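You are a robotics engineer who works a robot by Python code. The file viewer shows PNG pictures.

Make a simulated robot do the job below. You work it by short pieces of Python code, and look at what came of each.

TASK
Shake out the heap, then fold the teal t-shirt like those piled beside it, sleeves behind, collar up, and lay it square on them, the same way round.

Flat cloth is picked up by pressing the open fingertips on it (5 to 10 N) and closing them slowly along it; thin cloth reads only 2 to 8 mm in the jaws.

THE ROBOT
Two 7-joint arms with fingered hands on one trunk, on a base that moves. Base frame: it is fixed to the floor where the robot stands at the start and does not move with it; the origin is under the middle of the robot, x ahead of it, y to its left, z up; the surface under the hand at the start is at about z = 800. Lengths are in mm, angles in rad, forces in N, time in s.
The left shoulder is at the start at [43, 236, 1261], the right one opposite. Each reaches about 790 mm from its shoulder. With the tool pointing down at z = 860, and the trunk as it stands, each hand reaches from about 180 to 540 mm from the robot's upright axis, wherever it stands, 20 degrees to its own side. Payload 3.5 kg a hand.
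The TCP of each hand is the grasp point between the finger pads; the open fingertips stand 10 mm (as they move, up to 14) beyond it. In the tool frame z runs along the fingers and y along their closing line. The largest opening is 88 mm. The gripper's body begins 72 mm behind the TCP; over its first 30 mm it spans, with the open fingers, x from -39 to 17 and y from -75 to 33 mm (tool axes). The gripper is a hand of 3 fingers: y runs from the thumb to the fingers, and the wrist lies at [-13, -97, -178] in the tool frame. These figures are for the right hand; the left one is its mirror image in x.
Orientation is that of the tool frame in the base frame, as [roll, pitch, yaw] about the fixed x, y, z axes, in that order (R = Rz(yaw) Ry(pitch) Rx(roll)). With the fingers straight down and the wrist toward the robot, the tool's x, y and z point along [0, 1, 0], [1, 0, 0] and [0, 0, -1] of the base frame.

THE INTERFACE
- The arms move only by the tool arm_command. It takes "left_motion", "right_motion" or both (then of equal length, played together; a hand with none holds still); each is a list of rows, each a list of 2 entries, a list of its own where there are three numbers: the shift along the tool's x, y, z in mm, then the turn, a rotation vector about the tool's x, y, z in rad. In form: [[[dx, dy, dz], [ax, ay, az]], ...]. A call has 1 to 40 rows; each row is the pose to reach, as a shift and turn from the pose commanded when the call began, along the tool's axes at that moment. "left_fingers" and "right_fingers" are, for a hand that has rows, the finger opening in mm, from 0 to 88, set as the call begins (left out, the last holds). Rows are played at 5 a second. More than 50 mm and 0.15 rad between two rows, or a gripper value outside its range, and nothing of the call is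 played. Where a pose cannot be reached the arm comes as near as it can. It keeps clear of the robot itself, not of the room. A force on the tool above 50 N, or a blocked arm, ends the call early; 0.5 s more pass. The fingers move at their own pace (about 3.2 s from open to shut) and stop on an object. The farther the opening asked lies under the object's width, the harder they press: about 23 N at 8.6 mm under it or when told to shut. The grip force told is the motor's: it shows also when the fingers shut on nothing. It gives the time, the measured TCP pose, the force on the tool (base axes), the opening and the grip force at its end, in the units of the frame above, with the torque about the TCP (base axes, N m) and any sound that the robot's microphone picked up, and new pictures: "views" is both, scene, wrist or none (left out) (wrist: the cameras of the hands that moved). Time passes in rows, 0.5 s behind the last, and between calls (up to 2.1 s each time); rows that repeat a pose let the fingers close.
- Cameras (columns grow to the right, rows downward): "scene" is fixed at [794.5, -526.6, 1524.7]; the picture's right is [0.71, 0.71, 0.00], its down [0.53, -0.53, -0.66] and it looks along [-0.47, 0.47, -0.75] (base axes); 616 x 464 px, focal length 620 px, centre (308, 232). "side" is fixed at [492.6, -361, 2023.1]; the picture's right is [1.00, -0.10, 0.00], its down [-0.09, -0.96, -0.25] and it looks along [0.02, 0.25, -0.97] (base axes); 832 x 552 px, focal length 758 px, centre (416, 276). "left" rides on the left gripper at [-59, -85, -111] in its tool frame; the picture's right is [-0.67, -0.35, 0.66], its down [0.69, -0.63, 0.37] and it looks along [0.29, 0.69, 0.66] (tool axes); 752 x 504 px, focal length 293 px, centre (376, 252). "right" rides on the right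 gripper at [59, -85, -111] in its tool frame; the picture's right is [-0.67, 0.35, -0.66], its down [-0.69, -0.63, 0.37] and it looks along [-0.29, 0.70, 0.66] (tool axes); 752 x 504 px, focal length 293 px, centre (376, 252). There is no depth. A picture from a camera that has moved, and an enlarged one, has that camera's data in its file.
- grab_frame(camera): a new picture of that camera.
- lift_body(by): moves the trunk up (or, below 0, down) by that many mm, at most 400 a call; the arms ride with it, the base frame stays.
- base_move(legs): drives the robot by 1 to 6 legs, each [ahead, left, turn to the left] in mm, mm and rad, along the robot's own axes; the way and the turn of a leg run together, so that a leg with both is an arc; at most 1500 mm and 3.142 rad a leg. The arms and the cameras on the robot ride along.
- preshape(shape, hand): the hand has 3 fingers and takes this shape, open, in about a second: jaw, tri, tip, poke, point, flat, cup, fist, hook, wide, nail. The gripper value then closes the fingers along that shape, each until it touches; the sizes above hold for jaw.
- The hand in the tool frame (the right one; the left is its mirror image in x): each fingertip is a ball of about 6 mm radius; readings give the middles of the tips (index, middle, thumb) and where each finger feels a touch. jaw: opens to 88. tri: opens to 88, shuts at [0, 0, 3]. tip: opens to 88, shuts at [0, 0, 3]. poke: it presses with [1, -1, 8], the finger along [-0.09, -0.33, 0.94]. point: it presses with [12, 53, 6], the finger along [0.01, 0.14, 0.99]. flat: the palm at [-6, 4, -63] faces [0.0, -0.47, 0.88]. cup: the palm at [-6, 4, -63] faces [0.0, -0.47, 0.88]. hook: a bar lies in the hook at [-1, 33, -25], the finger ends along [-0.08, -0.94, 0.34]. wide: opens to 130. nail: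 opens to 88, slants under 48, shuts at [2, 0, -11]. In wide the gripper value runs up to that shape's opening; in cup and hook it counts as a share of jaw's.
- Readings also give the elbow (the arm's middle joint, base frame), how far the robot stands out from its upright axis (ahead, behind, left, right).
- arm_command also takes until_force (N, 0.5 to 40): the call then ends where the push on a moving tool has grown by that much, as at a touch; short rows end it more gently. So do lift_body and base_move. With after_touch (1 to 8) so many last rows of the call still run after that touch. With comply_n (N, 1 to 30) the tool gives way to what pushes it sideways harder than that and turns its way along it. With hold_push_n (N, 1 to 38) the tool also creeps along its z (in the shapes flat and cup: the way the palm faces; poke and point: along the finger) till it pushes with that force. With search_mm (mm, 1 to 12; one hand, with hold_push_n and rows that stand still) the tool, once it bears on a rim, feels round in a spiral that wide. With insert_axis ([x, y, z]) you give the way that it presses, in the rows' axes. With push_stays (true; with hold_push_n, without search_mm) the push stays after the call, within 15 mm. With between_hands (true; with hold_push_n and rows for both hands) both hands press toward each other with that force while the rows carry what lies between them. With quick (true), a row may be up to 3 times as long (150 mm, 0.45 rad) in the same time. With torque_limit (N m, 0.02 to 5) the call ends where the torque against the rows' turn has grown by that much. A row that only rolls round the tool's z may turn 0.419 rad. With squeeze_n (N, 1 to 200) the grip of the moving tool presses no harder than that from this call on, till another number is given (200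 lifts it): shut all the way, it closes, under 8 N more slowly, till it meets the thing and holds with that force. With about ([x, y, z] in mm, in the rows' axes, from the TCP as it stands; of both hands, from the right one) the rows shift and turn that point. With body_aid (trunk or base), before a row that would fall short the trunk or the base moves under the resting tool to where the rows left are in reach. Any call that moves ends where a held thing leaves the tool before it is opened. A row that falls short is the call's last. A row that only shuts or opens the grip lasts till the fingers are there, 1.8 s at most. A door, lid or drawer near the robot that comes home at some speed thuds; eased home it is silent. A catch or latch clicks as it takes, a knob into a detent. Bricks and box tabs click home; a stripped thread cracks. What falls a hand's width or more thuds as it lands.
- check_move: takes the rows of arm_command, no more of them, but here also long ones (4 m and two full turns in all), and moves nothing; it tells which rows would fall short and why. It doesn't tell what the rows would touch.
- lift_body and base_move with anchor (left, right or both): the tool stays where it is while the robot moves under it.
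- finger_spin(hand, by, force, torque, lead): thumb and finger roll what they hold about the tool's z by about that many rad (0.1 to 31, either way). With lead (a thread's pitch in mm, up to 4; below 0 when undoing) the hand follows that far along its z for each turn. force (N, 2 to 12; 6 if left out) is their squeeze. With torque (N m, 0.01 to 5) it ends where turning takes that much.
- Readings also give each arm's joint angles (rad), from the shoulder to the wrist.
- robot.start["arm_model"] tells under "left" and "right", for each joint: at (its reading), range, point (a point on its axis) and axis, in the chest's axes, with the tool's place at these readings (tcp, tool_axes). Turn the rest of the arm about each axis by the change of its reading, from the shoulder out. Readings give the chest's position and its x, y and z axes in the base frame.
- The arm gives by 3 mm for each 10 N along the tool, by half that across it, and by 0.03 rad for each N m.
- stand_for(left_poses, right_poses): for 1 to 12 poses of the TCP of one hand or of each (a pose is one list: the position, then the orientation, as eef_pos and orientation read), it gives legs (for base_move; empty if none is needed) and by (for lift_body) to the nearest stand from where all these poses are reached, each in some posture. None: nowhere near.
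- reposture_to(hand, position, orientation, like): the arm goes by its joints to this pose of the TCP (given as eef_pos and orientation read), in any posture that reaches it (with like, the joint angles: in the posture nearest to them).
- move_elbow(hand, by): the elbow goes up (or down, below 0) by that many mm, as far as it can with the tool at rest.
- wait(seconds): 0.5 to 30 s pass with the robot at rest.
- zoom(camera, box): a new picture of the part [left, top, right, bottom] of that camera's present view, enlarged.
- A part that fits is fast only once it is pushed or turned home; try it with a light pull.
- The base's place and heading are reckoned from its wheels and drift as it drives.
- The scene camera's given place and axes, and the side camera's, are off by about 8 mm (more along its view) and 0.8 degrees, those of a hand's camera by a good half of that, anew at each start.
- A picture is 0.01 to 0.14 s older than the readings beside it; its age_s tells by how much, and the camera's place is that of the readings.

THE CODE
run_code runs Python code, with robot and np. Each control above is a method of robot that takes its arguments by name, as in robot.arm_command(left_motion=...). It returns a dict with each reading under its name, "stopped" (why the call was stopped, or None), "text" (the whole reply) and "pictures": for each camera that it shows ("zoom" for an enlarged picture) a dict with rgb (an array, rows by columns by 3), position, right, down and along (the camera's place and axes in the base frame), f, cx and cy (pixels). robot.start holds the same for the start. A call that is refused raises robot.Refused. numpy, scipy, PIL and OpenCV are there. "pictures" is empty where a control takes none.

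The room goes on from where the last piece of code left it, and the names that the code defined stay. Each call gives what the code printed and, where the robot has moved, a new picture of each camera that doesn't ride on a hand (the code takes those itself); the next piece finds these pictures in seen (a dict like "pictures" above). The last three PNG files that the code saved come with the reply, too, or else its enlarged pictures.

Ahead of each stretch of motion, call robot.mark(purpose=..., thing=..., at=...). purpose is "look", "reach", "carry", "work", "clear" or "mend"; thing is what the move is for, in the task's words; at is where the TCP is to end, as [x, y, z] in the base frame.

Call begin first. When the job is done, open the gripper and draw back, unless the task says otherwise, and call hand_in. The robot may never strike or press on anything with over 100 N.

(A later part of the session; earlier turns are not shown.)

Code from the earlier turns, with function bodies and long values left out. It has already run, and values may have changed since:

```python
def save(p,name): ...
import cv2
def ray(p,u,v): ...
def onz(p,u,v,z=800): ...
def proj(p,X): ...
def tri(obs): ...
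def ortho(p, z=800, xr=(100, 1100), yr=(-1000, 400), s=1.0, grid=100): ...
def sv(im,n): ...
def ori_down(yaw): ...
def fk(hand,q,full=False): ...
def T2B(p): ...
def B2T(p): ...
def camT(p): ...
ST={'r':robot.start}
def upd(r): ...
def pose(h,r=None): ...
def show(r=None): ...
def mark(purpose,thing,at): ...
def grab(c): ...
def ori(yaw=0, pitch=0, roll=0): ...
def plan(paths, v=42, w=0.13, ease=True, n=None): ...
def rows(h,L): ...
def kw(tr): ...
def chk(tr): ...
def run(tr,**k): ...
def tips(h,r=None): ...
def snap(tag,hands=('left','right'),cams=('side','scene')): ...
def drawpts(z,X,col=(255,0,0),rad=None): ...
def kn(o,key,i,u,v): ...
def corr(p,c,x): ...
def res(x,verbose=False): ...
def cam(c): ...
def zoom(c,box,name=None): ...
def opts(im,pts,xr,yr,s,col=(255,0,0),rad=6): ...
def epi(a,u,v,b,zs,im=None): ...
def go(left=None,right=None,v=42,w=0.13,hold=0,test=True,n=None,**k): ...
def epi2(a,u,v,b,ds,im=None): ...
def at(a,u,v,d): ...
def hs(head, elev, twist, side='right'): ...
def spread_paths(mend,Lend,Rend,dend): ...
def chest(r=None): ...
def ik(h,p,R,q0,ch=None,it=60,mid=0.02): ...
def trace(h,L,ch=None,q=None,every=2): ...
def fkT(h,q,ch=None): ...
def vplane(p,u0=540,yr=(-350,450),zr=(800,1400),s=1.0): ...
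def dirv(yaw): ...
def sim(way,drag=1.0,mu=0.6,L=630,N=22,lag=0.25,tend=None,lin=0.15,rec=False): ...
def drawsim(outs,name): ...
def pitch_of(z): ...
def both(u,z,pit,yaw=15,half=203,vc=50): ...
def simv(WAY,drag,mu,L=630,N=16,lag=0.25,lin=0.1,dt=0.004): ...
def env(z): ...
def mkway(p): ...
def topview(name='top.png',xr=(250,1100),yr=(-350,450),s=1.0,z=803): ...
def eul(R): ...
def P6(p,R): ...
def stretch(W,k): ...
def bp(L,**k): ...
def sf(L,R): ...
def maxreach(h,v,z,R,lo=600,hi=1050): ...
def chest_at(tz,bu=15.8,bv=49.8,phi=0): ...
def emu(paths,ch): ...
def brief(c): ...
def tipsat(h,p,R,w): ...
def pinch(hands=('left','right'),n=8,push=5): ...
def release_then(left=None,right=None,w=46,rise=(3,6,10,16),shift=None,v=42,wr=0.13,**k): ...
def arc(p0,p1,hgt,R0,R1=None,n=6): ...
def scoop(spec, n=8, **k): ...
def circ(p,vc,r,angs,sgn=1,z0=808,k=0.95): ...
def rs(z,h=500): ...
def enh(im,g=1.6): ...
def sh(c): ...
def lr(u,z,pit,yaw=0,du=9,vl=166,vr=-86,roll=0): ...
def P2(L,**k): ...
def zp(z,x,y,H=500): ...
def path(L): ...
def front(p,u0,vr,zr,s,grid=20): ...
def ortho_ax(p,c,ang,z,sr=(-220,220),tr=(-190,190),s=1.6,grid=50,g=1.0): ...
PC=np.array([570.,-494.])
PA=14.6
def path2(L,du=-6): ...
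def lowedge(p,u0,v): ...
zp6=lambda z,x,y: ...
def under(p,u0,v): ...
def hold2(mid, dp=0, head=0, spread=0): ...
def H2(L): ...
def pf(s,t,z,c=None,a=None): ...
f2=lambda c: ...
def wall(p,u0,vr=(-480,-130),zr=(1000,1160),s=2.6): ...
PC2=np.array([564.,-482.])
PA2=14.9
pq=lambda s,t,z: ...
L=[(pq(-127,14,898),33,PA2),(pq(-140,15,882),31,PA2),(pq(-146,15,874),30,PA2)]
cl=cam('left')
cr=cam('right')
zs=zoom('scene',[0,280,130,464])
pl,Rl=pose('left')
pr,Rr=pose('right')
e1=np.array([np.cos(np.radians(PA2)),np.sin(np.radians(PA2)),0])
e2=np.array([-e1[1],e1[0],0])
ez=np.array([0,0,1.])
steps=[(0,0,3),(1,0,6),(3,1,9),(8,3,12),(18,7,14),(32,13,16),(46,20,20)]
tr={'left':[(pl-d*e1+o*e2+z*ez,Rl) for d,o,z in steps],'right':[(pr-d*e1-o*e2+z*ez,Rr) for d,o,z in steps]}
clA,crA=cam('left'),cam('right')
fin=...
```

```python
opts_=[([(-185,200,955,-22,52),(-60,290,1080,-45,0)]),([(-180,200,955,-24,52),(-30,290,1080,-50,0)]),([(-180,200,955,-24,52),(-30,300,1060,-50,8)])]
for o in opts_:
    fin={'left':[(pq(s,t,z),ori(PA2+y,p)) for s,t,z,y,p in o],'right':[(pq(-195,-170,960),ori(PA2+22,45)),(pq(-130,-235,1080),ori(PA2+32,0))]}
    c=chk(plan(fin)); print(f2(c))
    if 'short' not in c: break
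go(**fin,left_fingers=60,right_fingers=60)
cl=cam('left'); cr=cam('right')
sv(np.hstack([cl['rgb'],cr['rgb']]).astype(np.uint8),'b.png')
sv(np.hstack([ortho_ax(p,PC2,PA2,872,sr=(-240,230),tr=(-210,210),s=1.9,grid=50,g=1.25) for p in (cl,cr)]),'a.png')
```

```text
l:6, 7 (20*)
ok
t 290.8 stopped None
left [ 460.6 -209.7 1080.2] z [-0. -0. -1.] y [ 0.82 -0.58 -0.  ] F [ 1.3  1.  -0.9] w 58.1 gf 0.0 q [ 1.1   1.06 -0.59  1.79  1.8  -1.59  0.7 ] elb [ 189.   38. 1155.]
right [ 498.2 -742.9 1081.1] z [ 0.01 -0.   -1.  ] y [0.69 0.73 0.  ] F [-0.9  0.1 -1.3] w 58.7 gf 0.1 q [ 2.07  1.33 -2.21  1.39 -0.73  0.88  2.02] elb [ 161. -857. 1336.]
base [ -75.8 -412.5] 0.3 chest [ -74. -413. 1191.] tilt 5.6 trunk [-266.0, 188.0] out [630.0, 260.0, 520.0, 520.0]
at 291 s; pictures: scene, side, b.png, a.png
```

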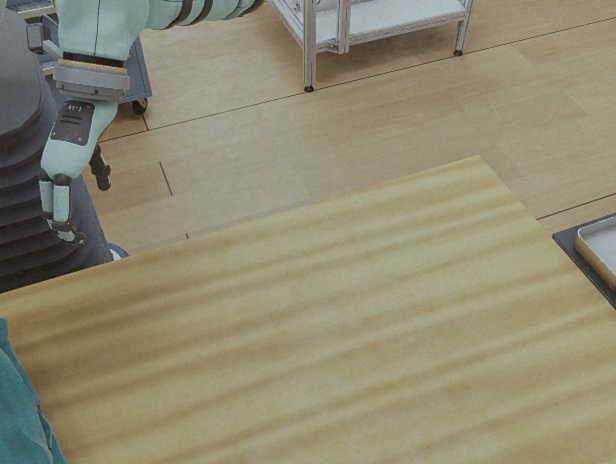

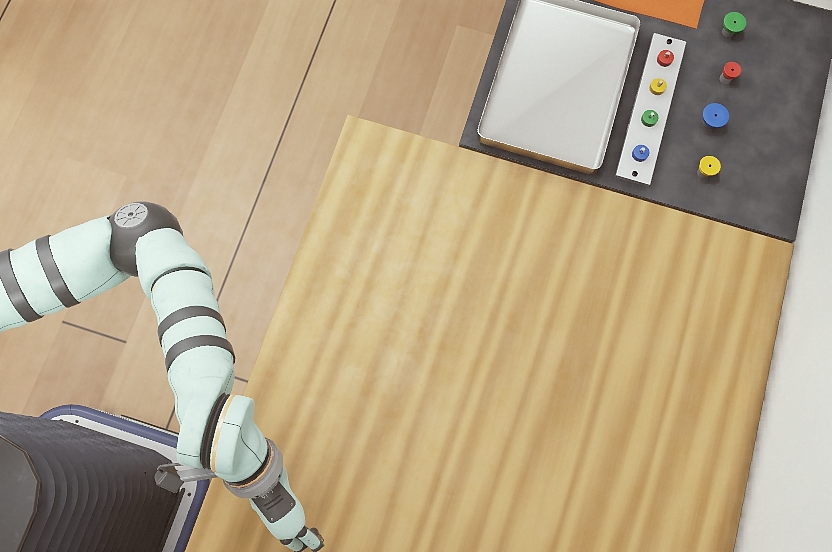

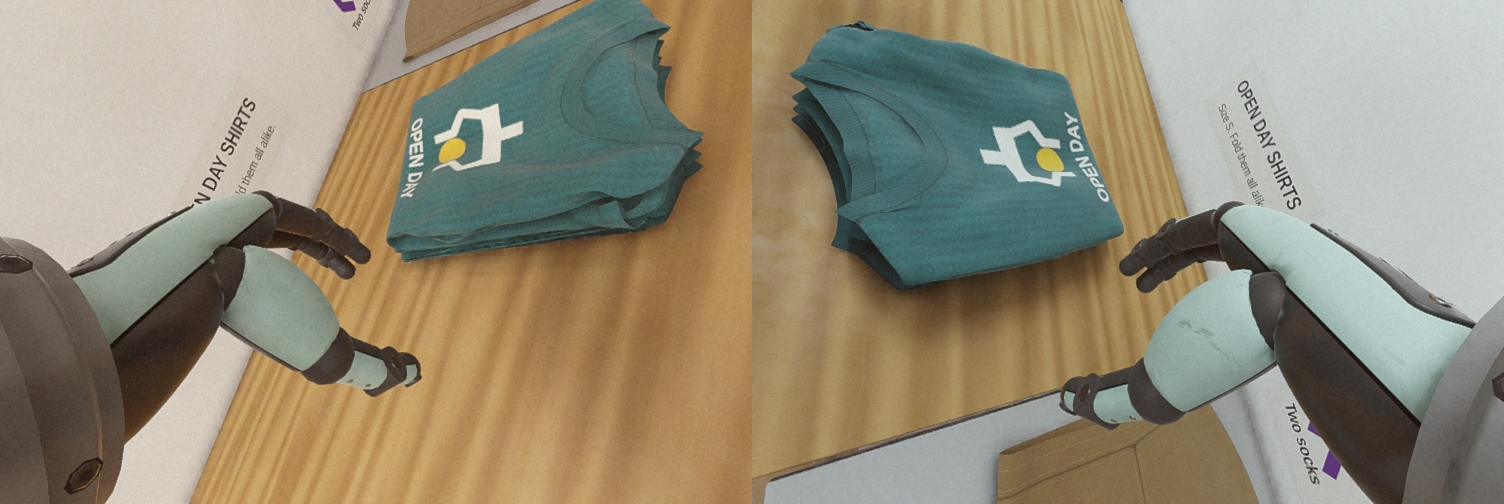

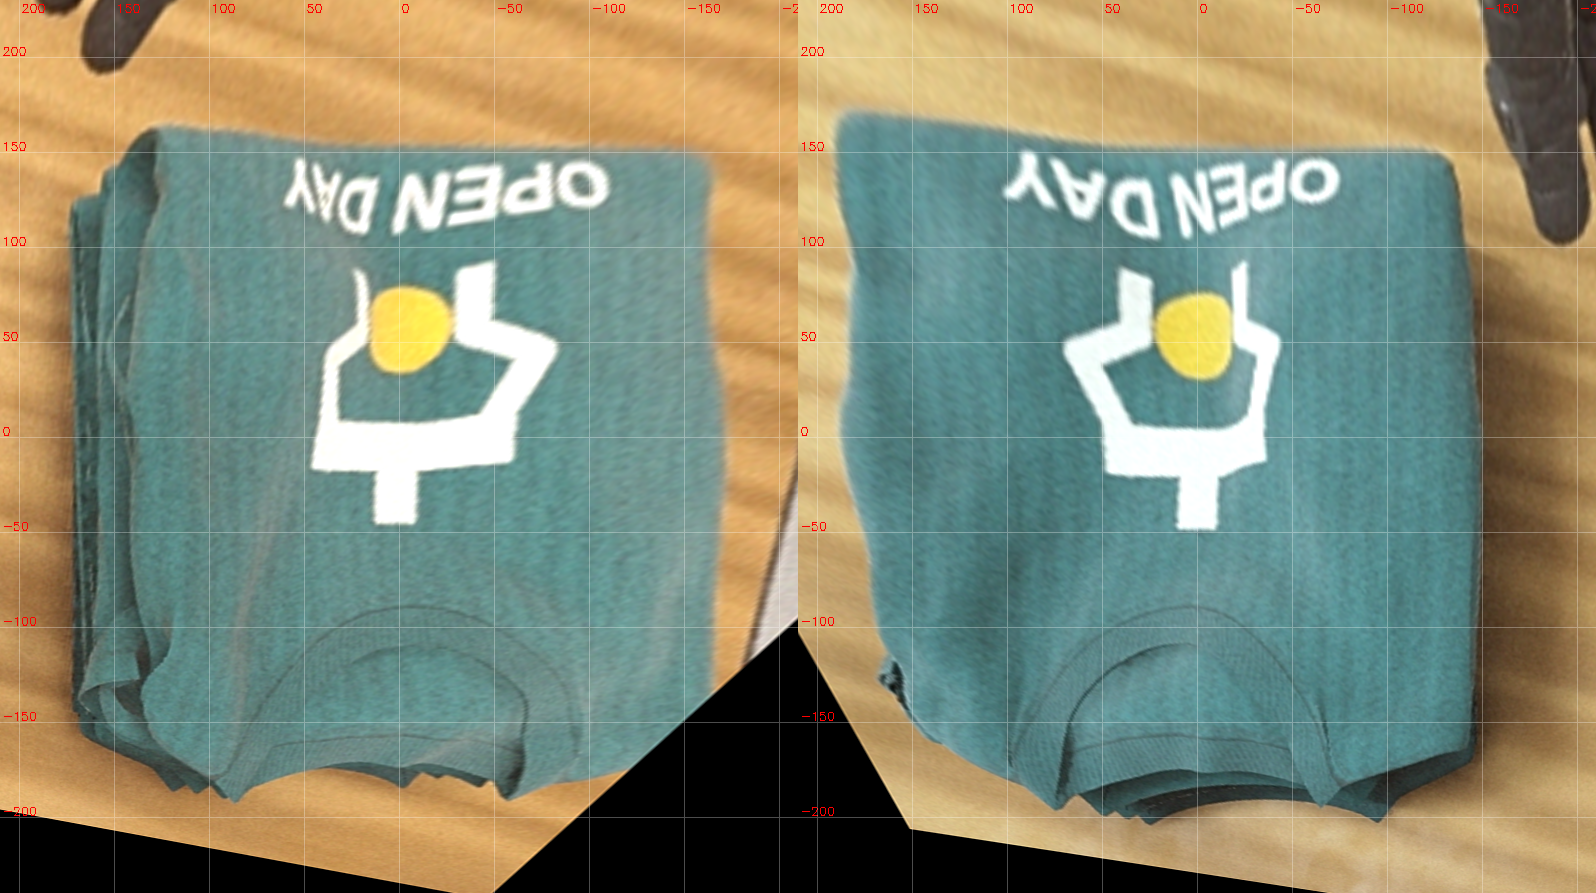

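```python
zl=zoom('left',[370,0,720,280]); zr=zoom('right',[25,10,395,300])
sv(enh(np.asarray(zl['rgb']),1.35),'a.png'); sv(enh(np.asarray(zr['rgb']),1.45),'b.png')
zl2=zoom('left',[375,170,525,275]); zl3=zoom('left',[560,140,720,250])
sv(enh(np.hstack([rs(zl2,560),rs(zl3,560)]),1.7),'c.png')
print(zl['rgb'].shape,zr['rgb'].shape)
```

```text
(504, 752, 3) (504, 752, 3)
at 291 s; pictures: a.png, b.png, c.png
```

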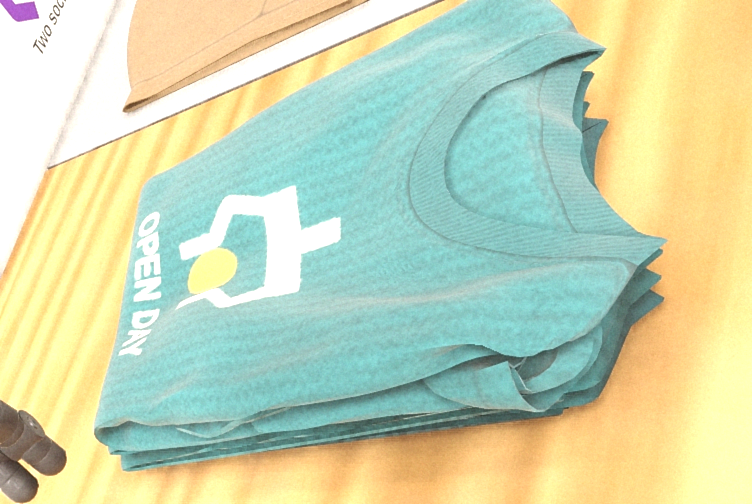

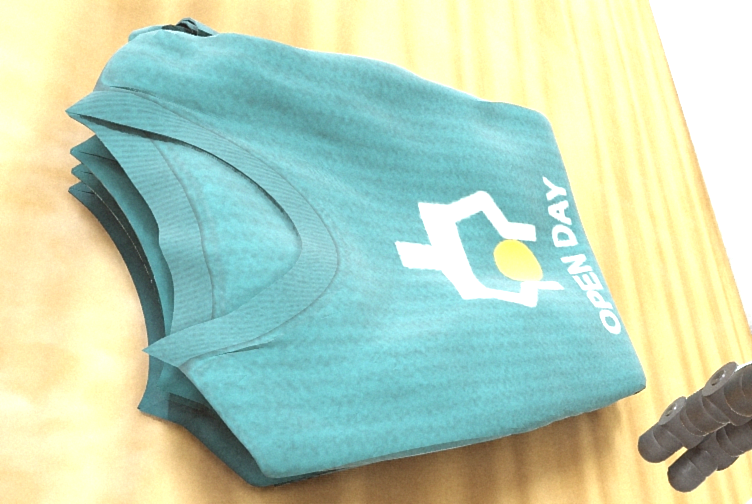

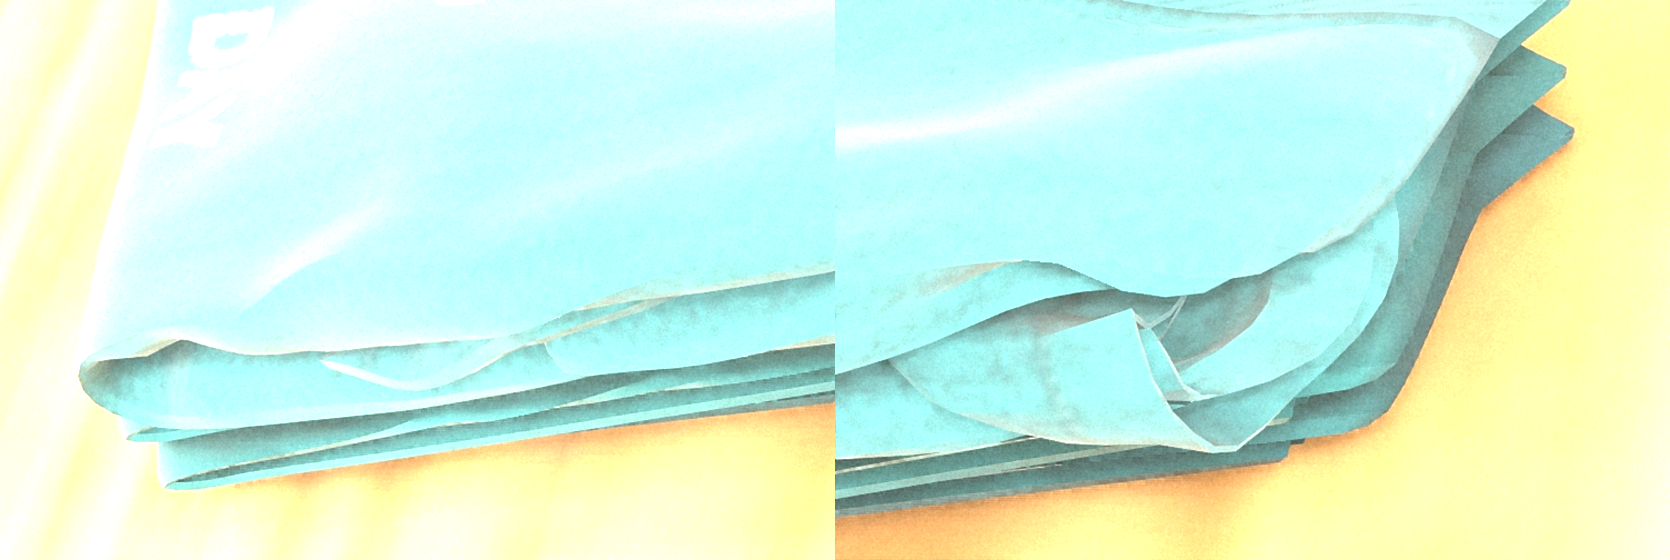

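```python
def st(X): 
    a=np.radians(PA2); d=X[:2]-PC2; return np.round([d[0]*np.cos(a)+d[1]*np.sin(a),-d[0]*np.sin(a)+d[1]*np.cos(a),X[2]],0)
for n,A,B in [('my L tip',(666,239),(66,111)),('my R tip',(605,49),(143,350)),('pile1 L tip',(662,251),(70,150)),('pile2 L tip',(661,276),(71,171)),('pile3 L tip',(664,298),(69,191)),
              ('far L corner',(96,430),(546,116)),('far R corner',(146,182),(646,383)),('Y foot',(119,352),(567,180)),('O',(148,226),(611,322)),('N',(148,291),(577,258)),('ball',(212,270),(518,260)),('stem',(340,231),(398,254)),
              ('bar L',(299,291),(419,203)),('bar R',(296,187),(464,298)),('grip L',(222,306),(484,193)),('grip R',(223,197),(533,305)),('neckline',(445,160),(301,240))]:
    X,e=tri([(zl,*A),(zr,*B)]); print(n,st(X),np.round(e[0],1))
# height map by plane sweep
def gray(p,z):
    im=ortho_ax(p,PC2,PA2,z,sr=(-210,190),tr=(-170,180),s=1.5,grid=10000).astype(np.float32).mean(2); im=im-cv2.GaussianBlur(im,(0,0),6); return im/np.sqrt(cv2.GaussianBlur(im*im,(0,0),8)+2)
Zs_=np.arange(850,905,1.0); sc_=np.array([cv2.GaussianBlur(gray(zl,z)*gray(zr,z),(0,0),9) for z in Zs_]); Hm=Zs_[sc_.argmax(0)]
for s in range(140,-181,-40): print(s,[int(Hm[int((190-s)*1.5),int((180-t)*1.5)]) if sc_[:,int((190-s)*1.5),int((180-t)*1.5)].max()>0.2 else 0 for t in range(130,-131,-26)])
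```

```text
my L tip [-195.   81.  865.] 0.7
my R tip [-193.  -62.  867.] 1.0
pile1 L tip [-196.   73.  844.] 0.7
pile2 L tip [-196.   75.  824.] 0.6
pile3 L tip [-198.   77.  804.] 0.4
far L corner [132. 148. 902.] 0.5
far R corner [ 130. -135.  888.] 0.3
Y foot [124.  74. 900.] 1.7
O [118. -71. 889.] 0.7
N [115.   1. 881.] 0.8
ball [ 53.  -0. 875.] 0.6
stem [-46.   3. 868.] 0.9
bar L [-17.  48. 872.] 0.1
bar R [-19. -43. 883.] 0.0
grip L [ 34.  53. 889.] 0.4
grip R [ 35. -55. 894.] 2.3
neckline [-113.   -5.  887.] 0.8
140 [895, 892, 892, 863, 851, 903, 865, 870, 875, 883, 879]
100 [881, 900, 893, 892, 895, 865, 896, 904, 870, 0, 863]
60 [0, 893, 884, 904, 882, 870, 877, 0, 902, 0, 891]
20 [852, 854, 0, 884, 896, 861, 0, 891, 0, 879, 872]
-20 [0, 0, 0, 874, 864, 853, 875, 898, 885, 877, 898]
-60 [854, 897, 858, 887, 865, 850, 898, 0, 899, 887, 885]
-100 [900, 900, 859, 878, 876, 851, 890, 0, 883, 884, 894]
-140 [0, 863, 856, 879, 0, 872, 865, 0, 878, 0, 0]
-180 [851, 0, 0, 851, 861, 864, 875, 0, 0, 881, 0]
at 291 s; pictures: none, as the robot has not moved
```

```python
def sidev(p,t0,sr=(-220,200),zr=(790,920),s=3.6,g=1.2):
    a=np.radians(PA2); e1=np.array([np.cos(a),np.sin(a),0]); e2=np.array([-np.sin(a),np.cos(a),0])
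    S,Z=np.meshgrid(np.arange(sr[1],sr[0],-1/s),np.arange(zr[1],zr[0],-1/s))
    P=np.r_[PC2,0]+S[...,None]*e1+t0*e2+Z[...,None]*np.array([0,0,1.]); uv,w=proj(p,P)
    im=np.ascontiguousarray(cv2.remap(enh(np.asarray(p['rgb']),g),uv[...,0].astype(np.float32),uv[...,1].astype(np.float32),cv2.INTER_CUBIC))
    for x in range(-200,201,40): c=int((sr[1]-x)*s); cv2.line(im,(c,0),(c,im.shape[0]),(255,0,0),1); cv2.putText(im,str(x),(c+2,12),0,0.4,(255,0,0),1)
    for z in range(800,921,20): r_=int((zr[1]-z)*s); cv2.line(im,(0,r_),(im.shape[1],r_),(255,120,120),1); cv2.putText(im,str(z),(2,r_-2),0,0.4,(255,0,0),1)
    return im
print(st(np.array(zl['position'])),st(np.array(zr['position'])))
zl4=zoom('left',[380,170,710,275]); 
sv(sidev(zl4,146),'a.png')
zr2=zoom('right',[290,170,390,260]); zl5=zoom('left',[378,215,440,270])
sv(np.hstack([rs({'rgb':enh(np.asarray(zl5['rgb']),1.15)},520),rs({'rgb':enh(np.asarray(zr2['rgb']),1.4)},520)]),'b.png')
sv(np.hstack([clA['rgb'],crA['rgb']]).astype(np.uint8),'c.png')
```

```text
[-134.  318. 1192.] [-228. -224. 1191.]
at 291 s; pictures: a.png, b.png, c.png
```

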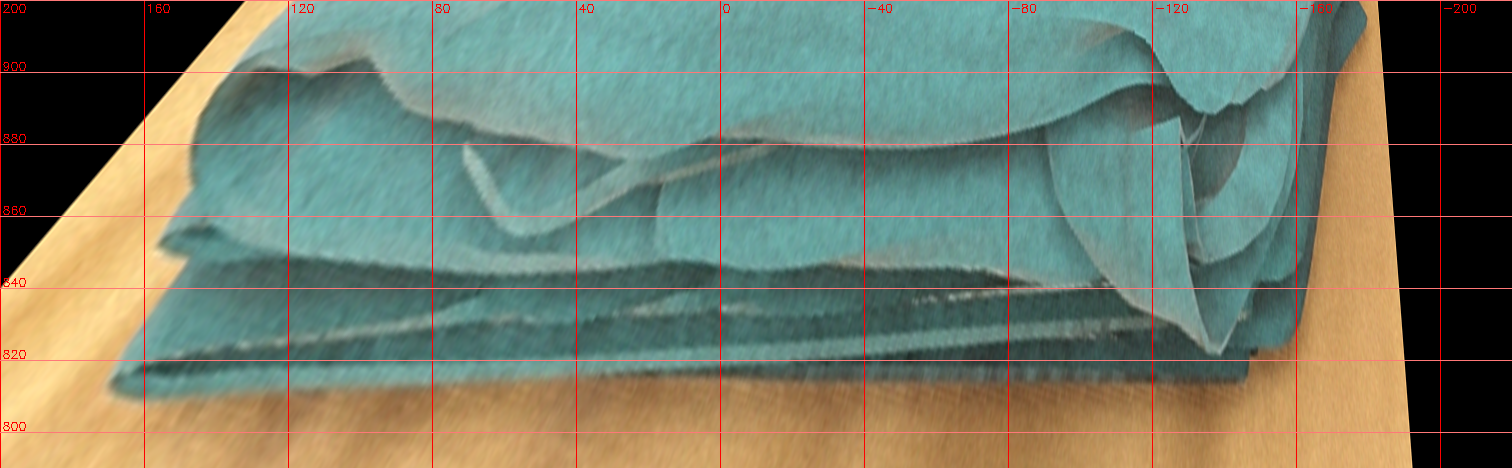

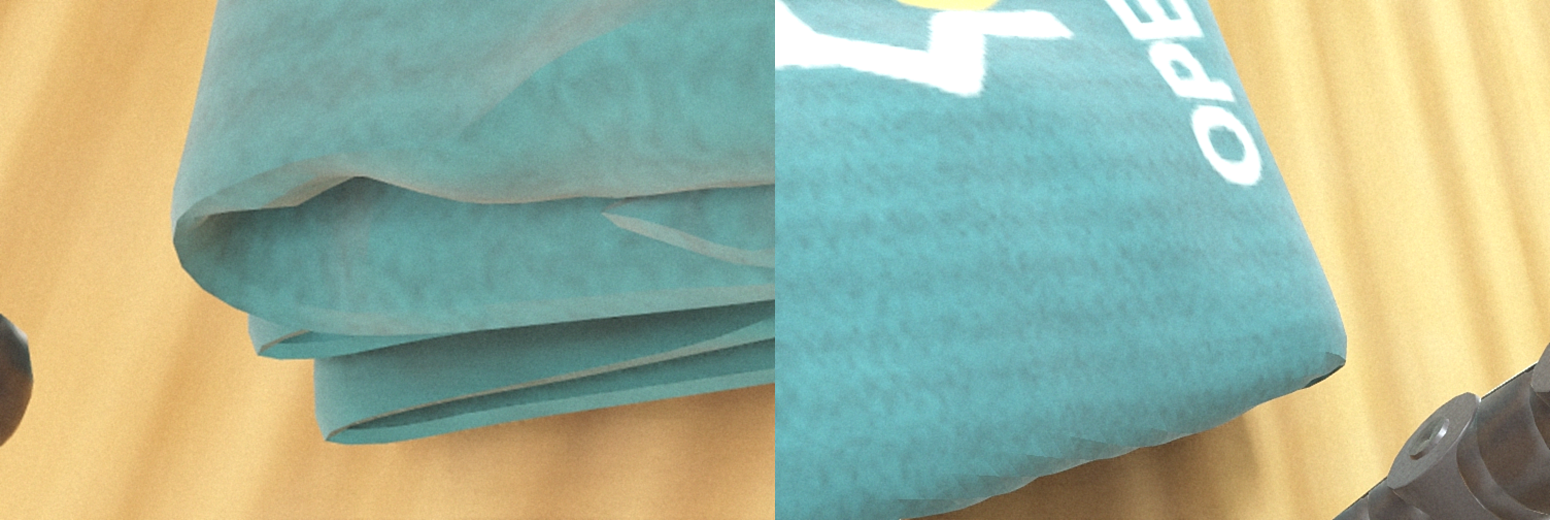

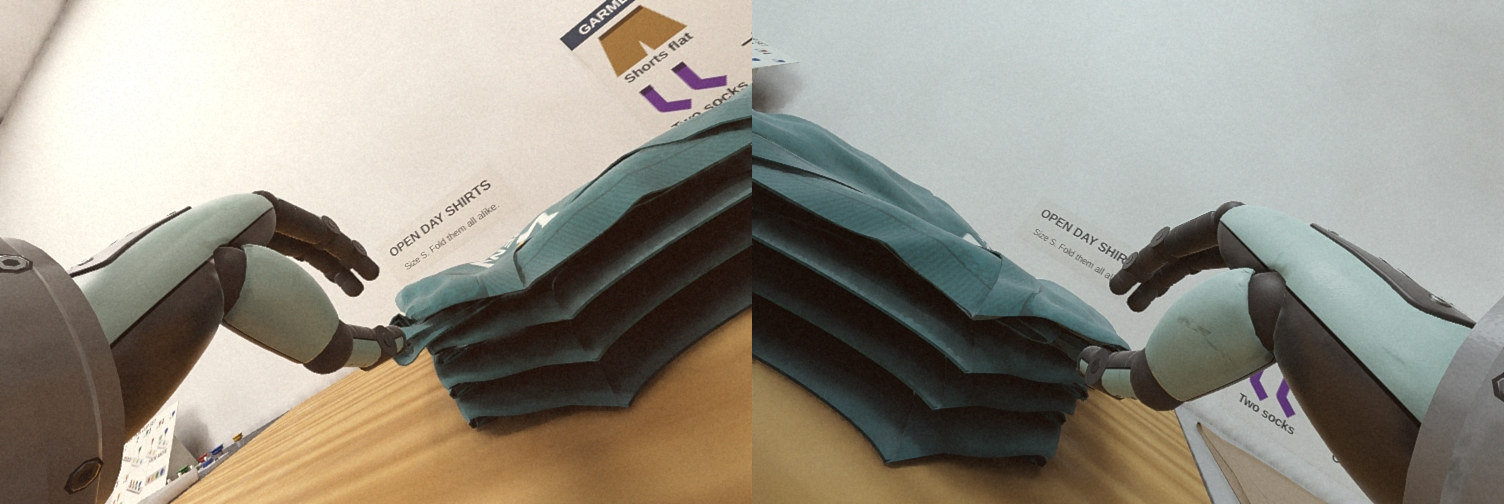

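```python
zs=zoom('scene',[0,300,100,464]); zs2=dict(zs); zs2['position']=np.array(zs['position'])+[-6,12,0]
sv(np.hstack([ortho_ax(zs2,PC2,PA2,865,sr=(-190,100),tr=(100,220),s=3,grid=20,g=1.5),ortho_ax(zl4,PC2,PA2,865,sr=(-190,100),tr=(100,220),s=3,grid=20,g=1.1),ortho_ax(zr,PC2,PA2,885,sr=(-190,100),tr=(100,220),s=3,grid=20,g=1.3)]),'a.png')
sc=dict(cam('scene')); sc['position']=np.array(sc['position'])+[-6,12,0]
X,e=tri([(sc,8,320),(zl,543,412)]); print('hem corner',st(X),e)
X,e=tri([(zr,187,19),(zl,508,362)]); print('curl top',st(X),e)
for yaw in (0,-30,-60,-80):
  for pit,rol in ((0,0),(0,-20),(15,0),(30,0)):
    print(yaw,pit,rol,f2(chk({'left':[(pq(118,85,930),ori(PA2+yaw,pit,rol)),(pq(118,85,875),ori(PA2+yaw,pit,rol))],'right':[(pq(118,-75,930),ori(PA2-yaw,pit,-rol)),(pq(118,-75,875),ori(PA2-yaw,pit,-rol))]})))
```

```text
hem corner [-137.  168.  864.] [np.float64(1.7143143805477599), np.float64(1.7143143805476424)]
curl top [-130.  147.  888.] [np.float64(2.6993232407899033), np.float64(2.699323240789949)]
0 0 0 l:1, 2 (28*)|r:1, 2 (63*)
0 0 -20 l:2 (45)|r:1, 2 (91*)
0 15 0 l:2 (47)|r:1, 2 (11)
0 30 0 l:2 (8)|r:2 (5)
-30 0 0 l:1, 2 (24)|r:1, 2 (104)
-30 0 -20 l:1, 2 (33*)|r:1, 2 (151*)
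-30 15 0 r:1, 2 (72*)
-30 30 0 r:1, 2 (48*)
-60 0 0 l:1, 2 (48)|r:1, 2 (150*)
-60 0 -20 l:1, 2 (82*)|r:1, 2 (189*)
-60 15 0 l:1, 2 (16)|r:1, 2 (141*)
-60 30 0 l:2 (45)|r:1, 2 (138*)
-80 0 0 l:1, 2 (72*)|r:1, 2 (174*)
-80 0 -20 l:1, 2 (108*)|r:1, 2 (206*)
-80 15 0 l:1, 2 (54*)|r:1, 2 (175*)
-80 30 0 l:1, 2 (45*)|r:1, 2 (177*)
at 291 s; pictures: scene, side, a.png
```

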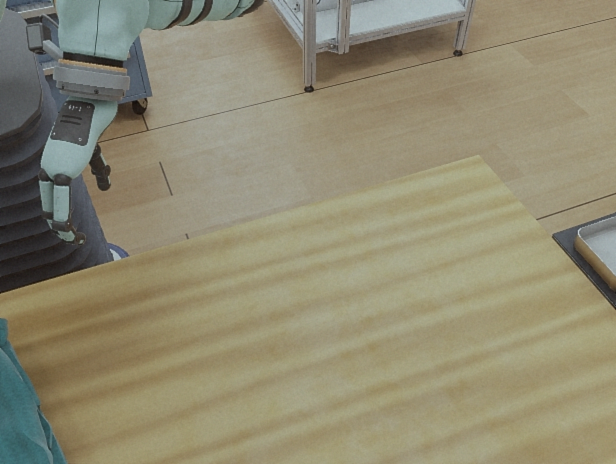

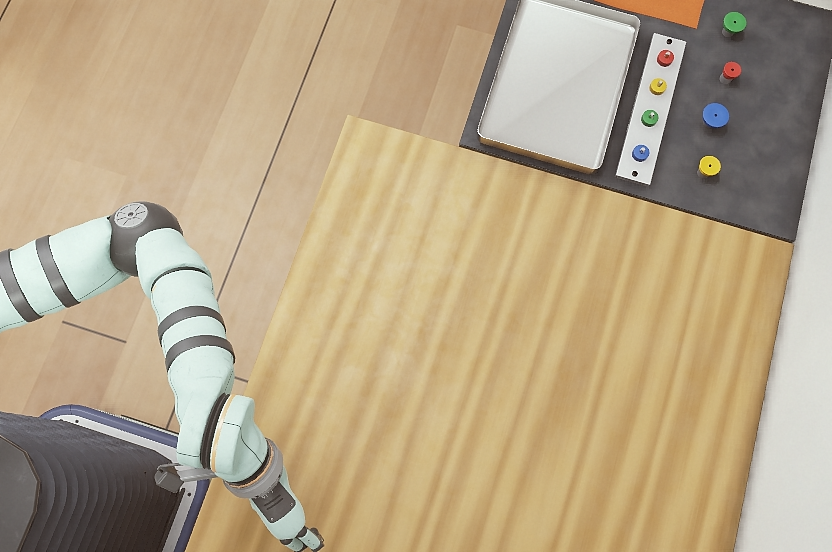

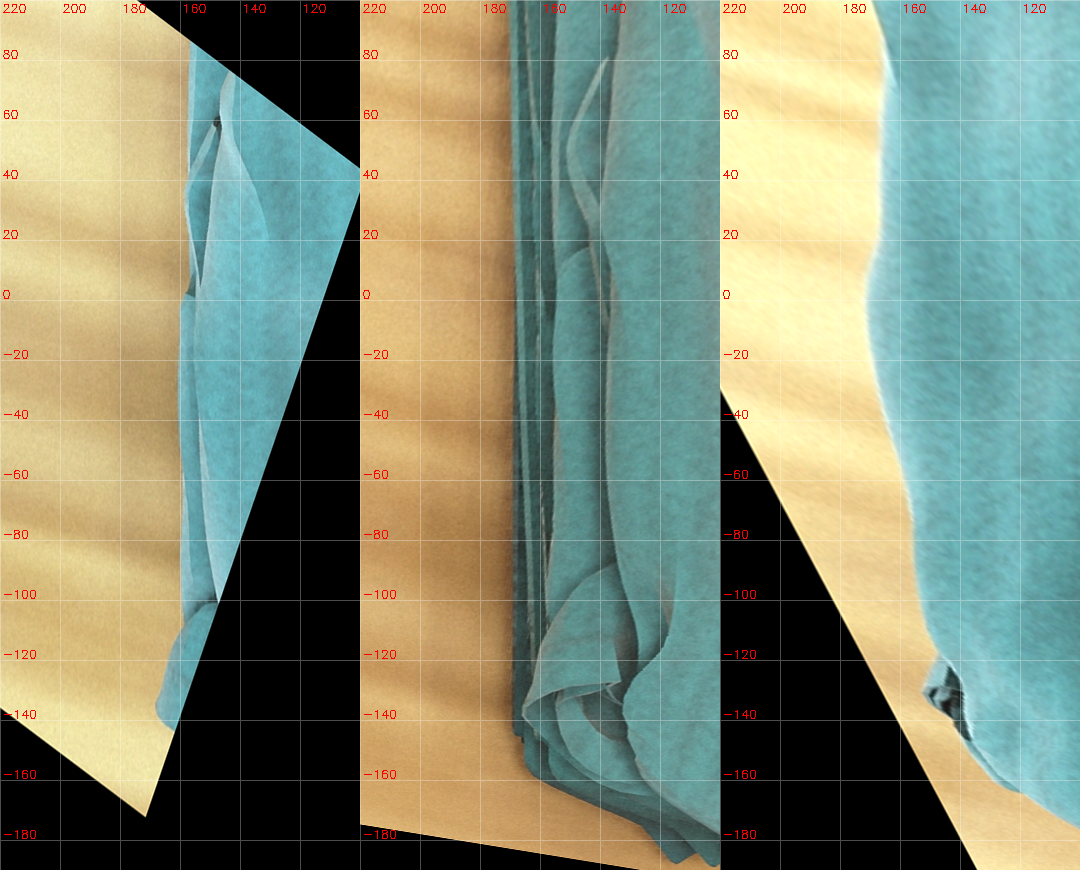

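```python
sc=cam('scene'); sd=cam('side')
for n,A,B in [('ball',(326,295),(383,346.5)),('O',(290,346),(404,402)),('Y',(391,307),(430,313)),('stem',(303,251),(330,330)),('far R',(258,388),(417,446)),('far L',(449,322),(467,284))]:
    X,e=tri([(sc,*A),(sd,*B)]); print(n,X.round(),round(e[0],1))
for nm,(yl,pl_,yr_,pr_) in {'a':(-15,40,-5,40),'b':(-15,45,0,45),'c':(-15,35,-10,35),'d':(-20,50,0,50)}.items():
    print(nm,f2(chk({'left':[(pq(118,115,930),ori(PA2+yl,pl_)),(pq(124,115,880),ori(PA2+yl,pl_))],'right':[(pq(118,-105,930),ori(PA2+yr_,pr_)),(pq(124,-105,878),ori(PA2+yr_,pr_))]})))
```

```text
ball [484.  41. 820.] 0.2
O [543. -35. 822.] 1.7
Y [540. 115. 825.] 0.6
stem [393.  42. 815.] 0.2
far R [583. -93. 819.] 1.9
far L [583. 184. 809.] 0.3
a r:2 (10)
b r:2 (30)
c r:2 (9)
d r:2 (40)
at 291 s; pictures: scene, side
```

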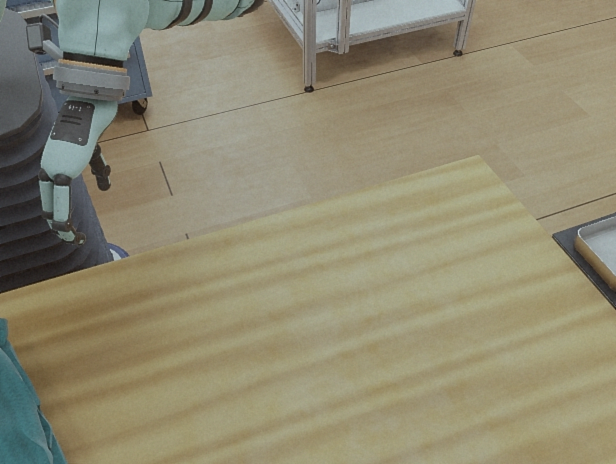

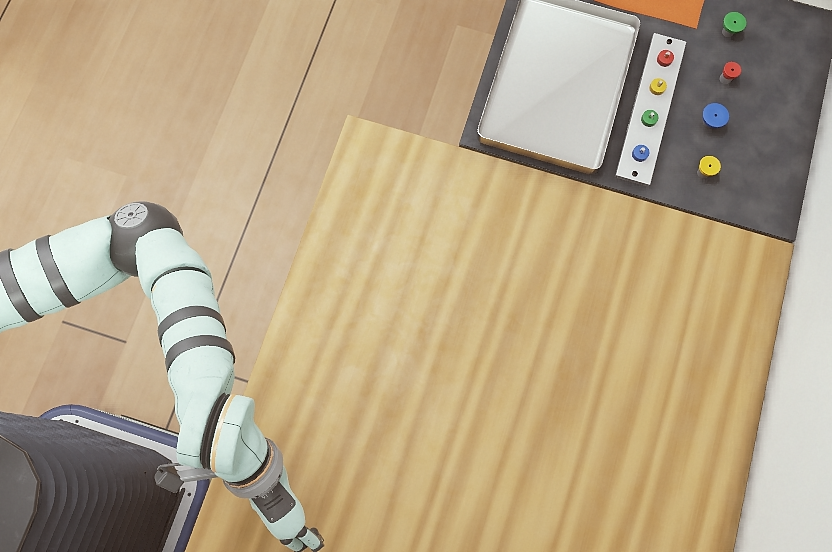

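```python
def flatpose(h,s,t,z,yaw,pit):
    # (s,t,z): place of the flat fingers' tips
    R=ori(PA2+yaw,pit); tip=np.array([0,89,-16.]); return np.array(pq(s,t,z))-R@tip,R
for pit in (16,20,24):
    for yl,yr_ in ((-8,0),(-8,-8)):
        pp={'left':[flatpose('left',60,190,1010,-25,8),flatpose('left',125,118,935,yl,pit),flatpose('left',128,118,872,yl,pit)],
            'right':[flatpose('right',40,-150,1020,12,8),flatpose('right',125,-105,935,yr_,pit),flatpose('right',128,-105,872,yr_,pit)]}
        print(pit,yl,yr_,f2(chk(pp)),st(pp['left'][-1][0]))
```

```text
16 -8 0 ok [ 48. 129. 832.]
16 -8 -8 ok [ 48. 129. 832.]
20 -8 0 ok [ 51. 129. 827.]
20 -8 -8 ok [ 51. 129. 827.]
24 -8 0 ok [ 54. 128. 821.]
24 -8 -8 ok [ 54. 128. 821.]
at 291 s; pictures: scene, side
```

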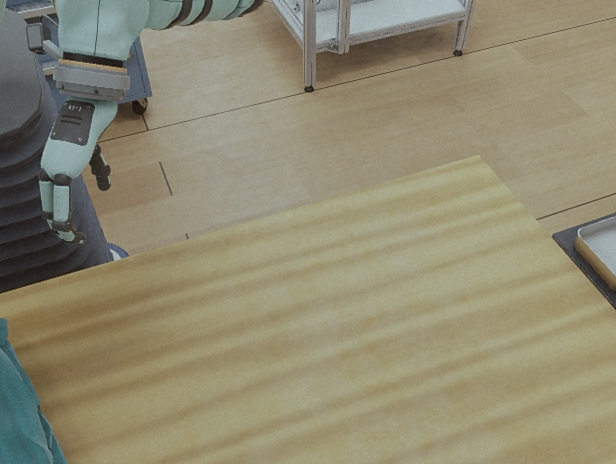

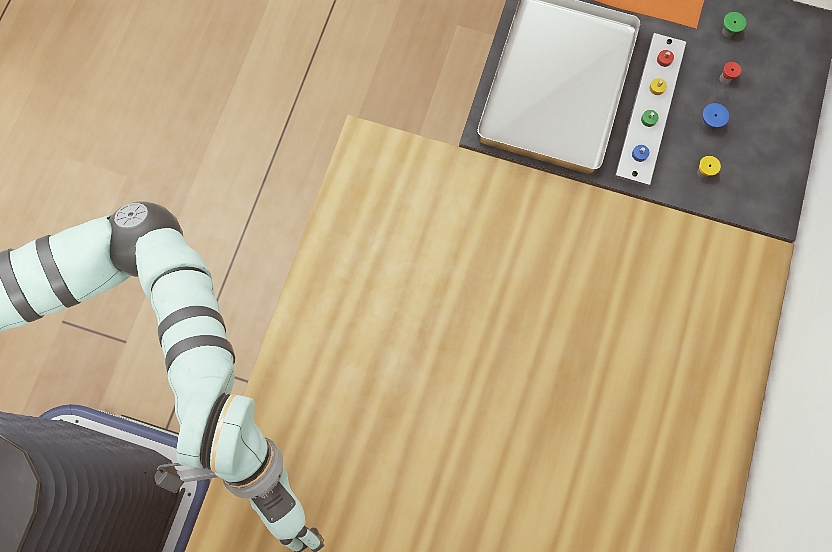

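```python
mark('reach','folded teal t-shirt',flatpose('right',125,-105,925,0,15)[0])
r=upd(robot.preshape(shape='flat',hand='left')); r=upd(robot.preshape(shape='flat',hand='right'))
print(ST['r']['left_fingertips'],ST['r']['right_fingertips'])
TP={h:np.array(ST['r'][h+'_fingertips']) for h in('left','right')}
def flatpose(h,s,t,z,yaw,pit):
    R=ori(PA2+yaw,pit); tip=TP[h][:2].mean(0); return np.array(pq(s,t,z))-R@tip,R
for h,t,y in(('left',118,-8),('right',-105,0)):
    p,R=flatpose(h,128,t,875,y,15); print(h,st(p),[st(x) for x in TP[h]@R.T+p],'cam',st(p+R@[-59 if h=='left' else 59,-85,-111]))
```

```text
[[-9.8, 81.1, -21.5], [8.2, 89.6, -15.9], [-33.9, 46.0, -38.8]] [[9.3, 78.7, -18.6], [-8.9, 86.2, -12.9], [41.4, 43.6, -39.4]]
left [ 51. 130. 835.] [array([122., 110., 877.]), array([134., 126., 873.]), array([ 81.,  91., 884.])] cam [-67.  87. 920.]
right [  52. -105.  838.] [array([124., -96., 877.]), array([ 132., -114.,  873.]), array([ 84., -64., 888.])] cam [-58. -46. 924.]
at 293 s; pictures: scene, side
```

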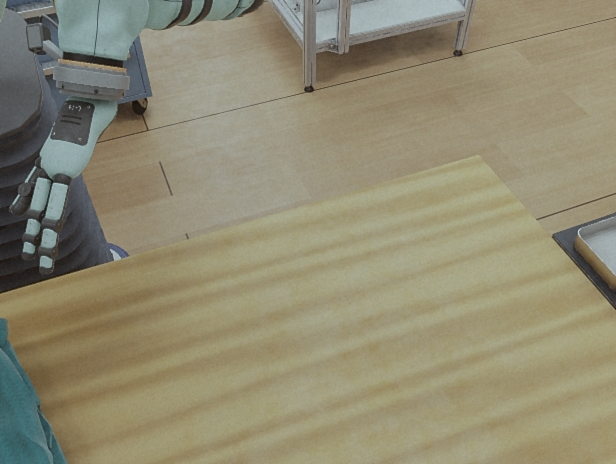

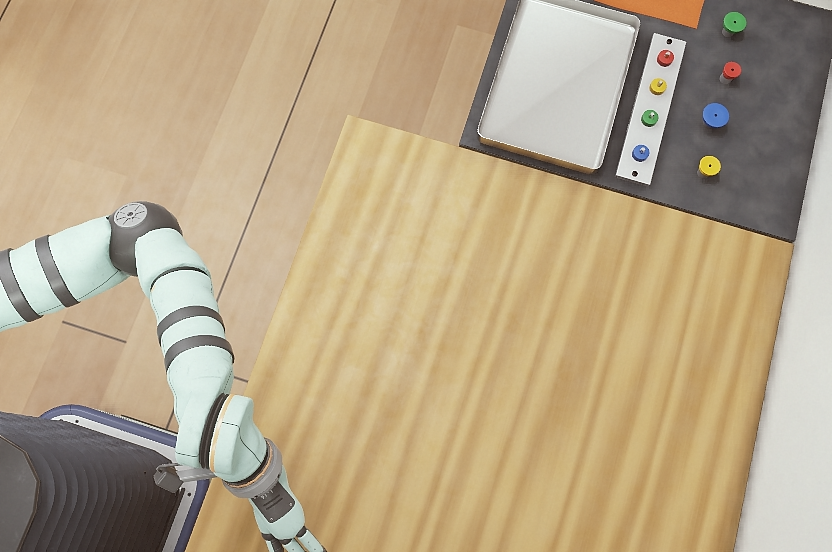

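```python
pp={'left':[flatpose('left',85,180,1010,-22,9),flatpose('left',116,120,918,-8,15)],
    'right':[flatpose('right',55,-145,1020,12,9),flatpose('right',116,-106,912,0,15)]}
go(**pp)
mark('work','folded teal t-shirt',flatpose('right',124,-106,877,0,15)[0])
go(left=[flatpose('left',124,120,879,-8,15)],right=[flatpose('right',124,-106,877,0,15)],v=7,until_force=6)
print([st(x) for x in tips('left')],[st(x) for x in tips('right')])
sv(enh(np.hstack([cam('left')['rgb'],cam('right')['rgb']]),1.2),'b.png')
```

```text
t 295.5 stopped None
left [ 568.4 -344.2  877.5] z [ 0.26  0.03 -0.97] y [0.96 0.11 0.26] F [ 0.   1.5 -1.3] w 0.0 gf 0.0 q [ 1.02  0.36 -0.91  1.26  0.5  -1.39  1.59] elb [ 231. -136. 1035.]
right [ 629.1 -573.7  874.7] z [ 0.25  0.07 -0.97] y [0.93 0.25 0.26] F [-1.3  0.4 -1.6] w 0.0 gf 0.1 q [ 1.69  0.55 -2.36  1.02  0.12 -0.18  2.48] elb [ 284. -692. 1209.]
base [ -75.8 -412.5] 0.3 chest [ -73. -413. 1191.] tilt 5.6 trunk [-266.0, 188.0] out [800.0, 260.0, 350.0, 350.0]
t 297.5 stopped None
left [ 575.9 -343.   839.4] z [ 0.26  0.03 -0.97] y [0.96 0.11 0.26] F [1.6 2.9 0.7] w 0.0 gf 0.0 q [ 1.02  0.32 -0.95  1.12  0.42 -1.24  1.58] elb [ 228. -148. 1028.]
right [ 638.1 -572.5  840.9] z [ 0.25  0.07 -0.97] y [0.93 0.25 0.26] F [-0.7  1.2  0.1] w 0.0 gf 0.0 q [ 1.56  0.48 -2.3   0.83  0.09 -0.11  2.43] elb [ 283. -681. 1166.]
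base [ -75.8 -412.5] 0.3 chest [ -73. -413. 1191.] tilt 5.6 trunk [-266.0, 188.0] out [800.0, 260.0, 340.0, 340.0]
[array([119., 111., 882.]), array([130., 128., 878.]), array([ 76.,  93., 889.])] [array([121., -97., 881.]), array([ 129., -115.,  879.]), array([ 83., -73., 891.])]
at 298 s; pictures: scene, side, b.png
```

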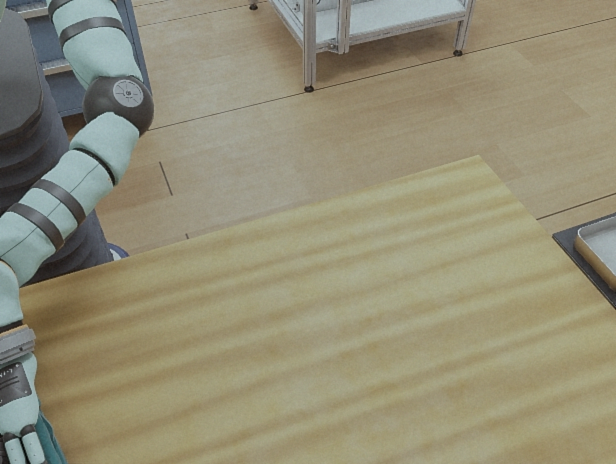

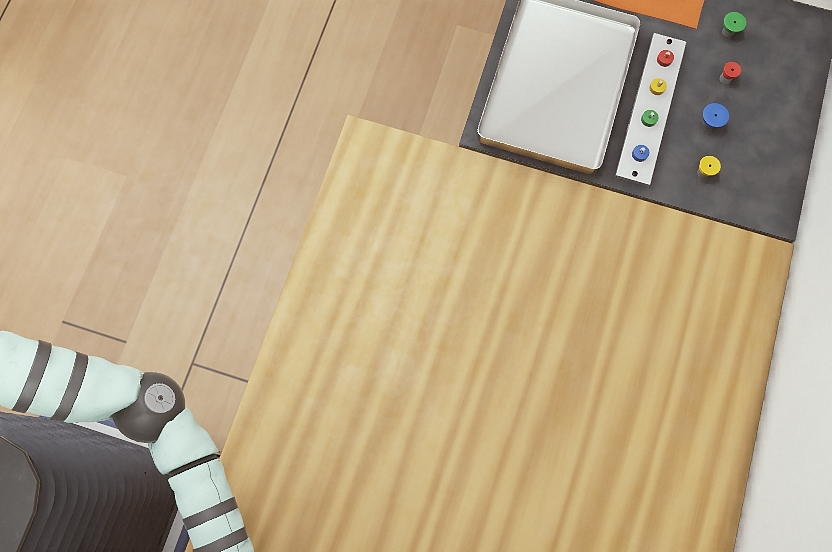

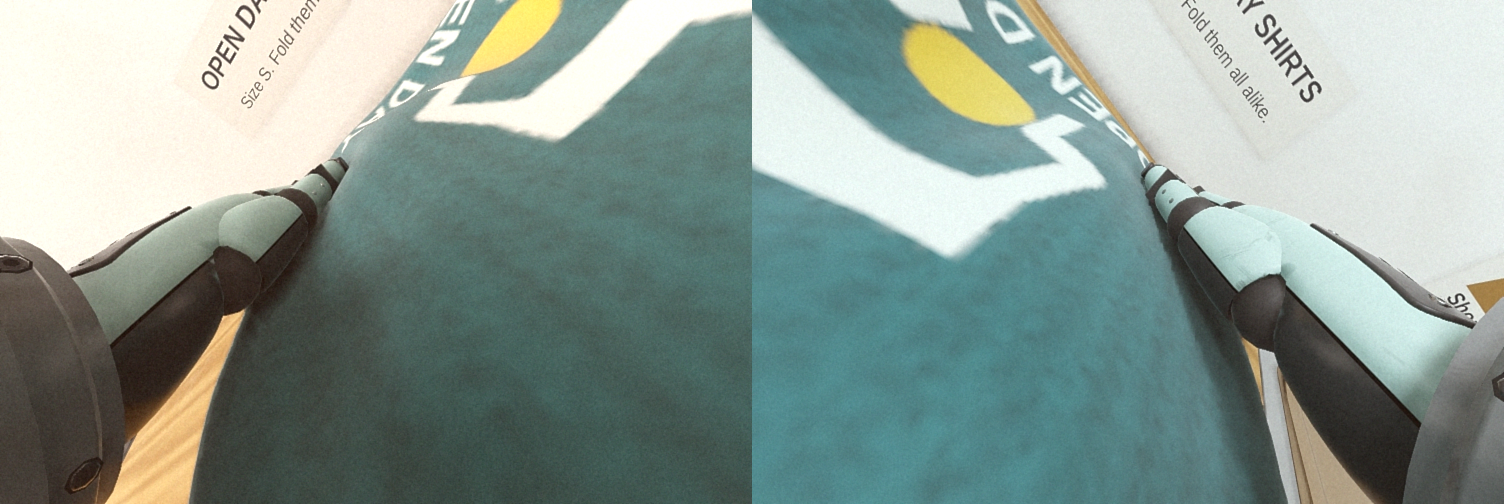

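```python
mark('clear','folded teal t-shirt',pq(-130,-235,1080))
pp={'left':[flatpose('left',122,120,925,-8,15),flatpose('left',85,185,1015,-24,9),(pq(-30,290,1080),ori(PA2-50,0))],
    'right':[flatpose('right',122,-106,922,0,15),flatpose('right',50,-150,1025,14,9),(pq(-130,-235,1080),ori(PA2+32,0))]}
go(**pp)
r=upd(robot.preshape(shape='jaw',hand='left')); r=upd(robot.preshape(shape='jaw',hand='right')); show()
zl=zoom('left',[370,0,720,280]); zr=zoom('right',[25,10,395,300]); zl4=zoom('left',[380,170,710,275])
sv(np.hstack([enh(np.asarray(zl['rgb']),1.1),enh(np.asarray(zr['rgb']),1.2)]),'b.png')
sv(sidev(zl4,146),'a.png')
sv(np.hstack([ortho_ax(p,PC2,PA2,880,sr=(-240,230),tr=(-210,210),s=1.6,grid=50,g=1.15) for p in (cam('left'),cam('right'))]),'c.png')
```

```text
t 300.2 stopped None
left [ 460.3 -208.6 1079.2] z [ 0.   -0.01 -1.  ] y [ 0.82 -0.57  0.  ] F [ 2.1  2.  -2.9] w 0.0 gf 0.1 q [ 1.09  1.06 -0.57  1.8   1.79 -1.59  0.7 ] elb [ 189.   39. 1152.]
right [ 498.5 -741.2 1081.3] z [ 0. -0. -1.] y [0.68 0.73 0.  ] F [-0.8  0.8 -0.4] w 0.0 gf 0.1 q [ 2.09  1.32 -2.24  1.39 -0.71  0.88  2.01] elb [ 162. -855. 1338.]
base [ -75.8 -412.5] 0.3 chest [ -73. -413. 1189.] tilt 5.7 trunk [-266.0, 188.0] out [650.0, 260.0, 530.0, 520.0]
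t 302.0 stopped None
left [ 459.8 -208.9 1079.5] z [ 0.   -0.01 -1.  ] y [ 0.82 -0.57  0.  ] F [ 2.   2.4 -2.8] w 86.7 gf 0.1 q [ 1.09  1.06 -0.57  1.8   1.79 -1.59  0.7 ] elb [ 189.   39. 1152.]
right [ 497.6 -741.1 1080.7] z [ 0. -0. -1.] y [0.68 0.73 0.  ] F [-0.8  0.3 -0.3] w 81.9 gf 0.0 q [ 2.09  1.32 -2.24  1.39 -0.71  0.88  2.01] elb [ 161. -855. 1338.]
base [ -75.8 -412.5] 0.3 chest [ -73. -413. 1189.] tilt 5.7 trunk [-266.0, 188.0] out [630.0, 260.0, 530.0, 520.0]
at 302 s; pictures: scene, side, b.png, a.png, c.png
```

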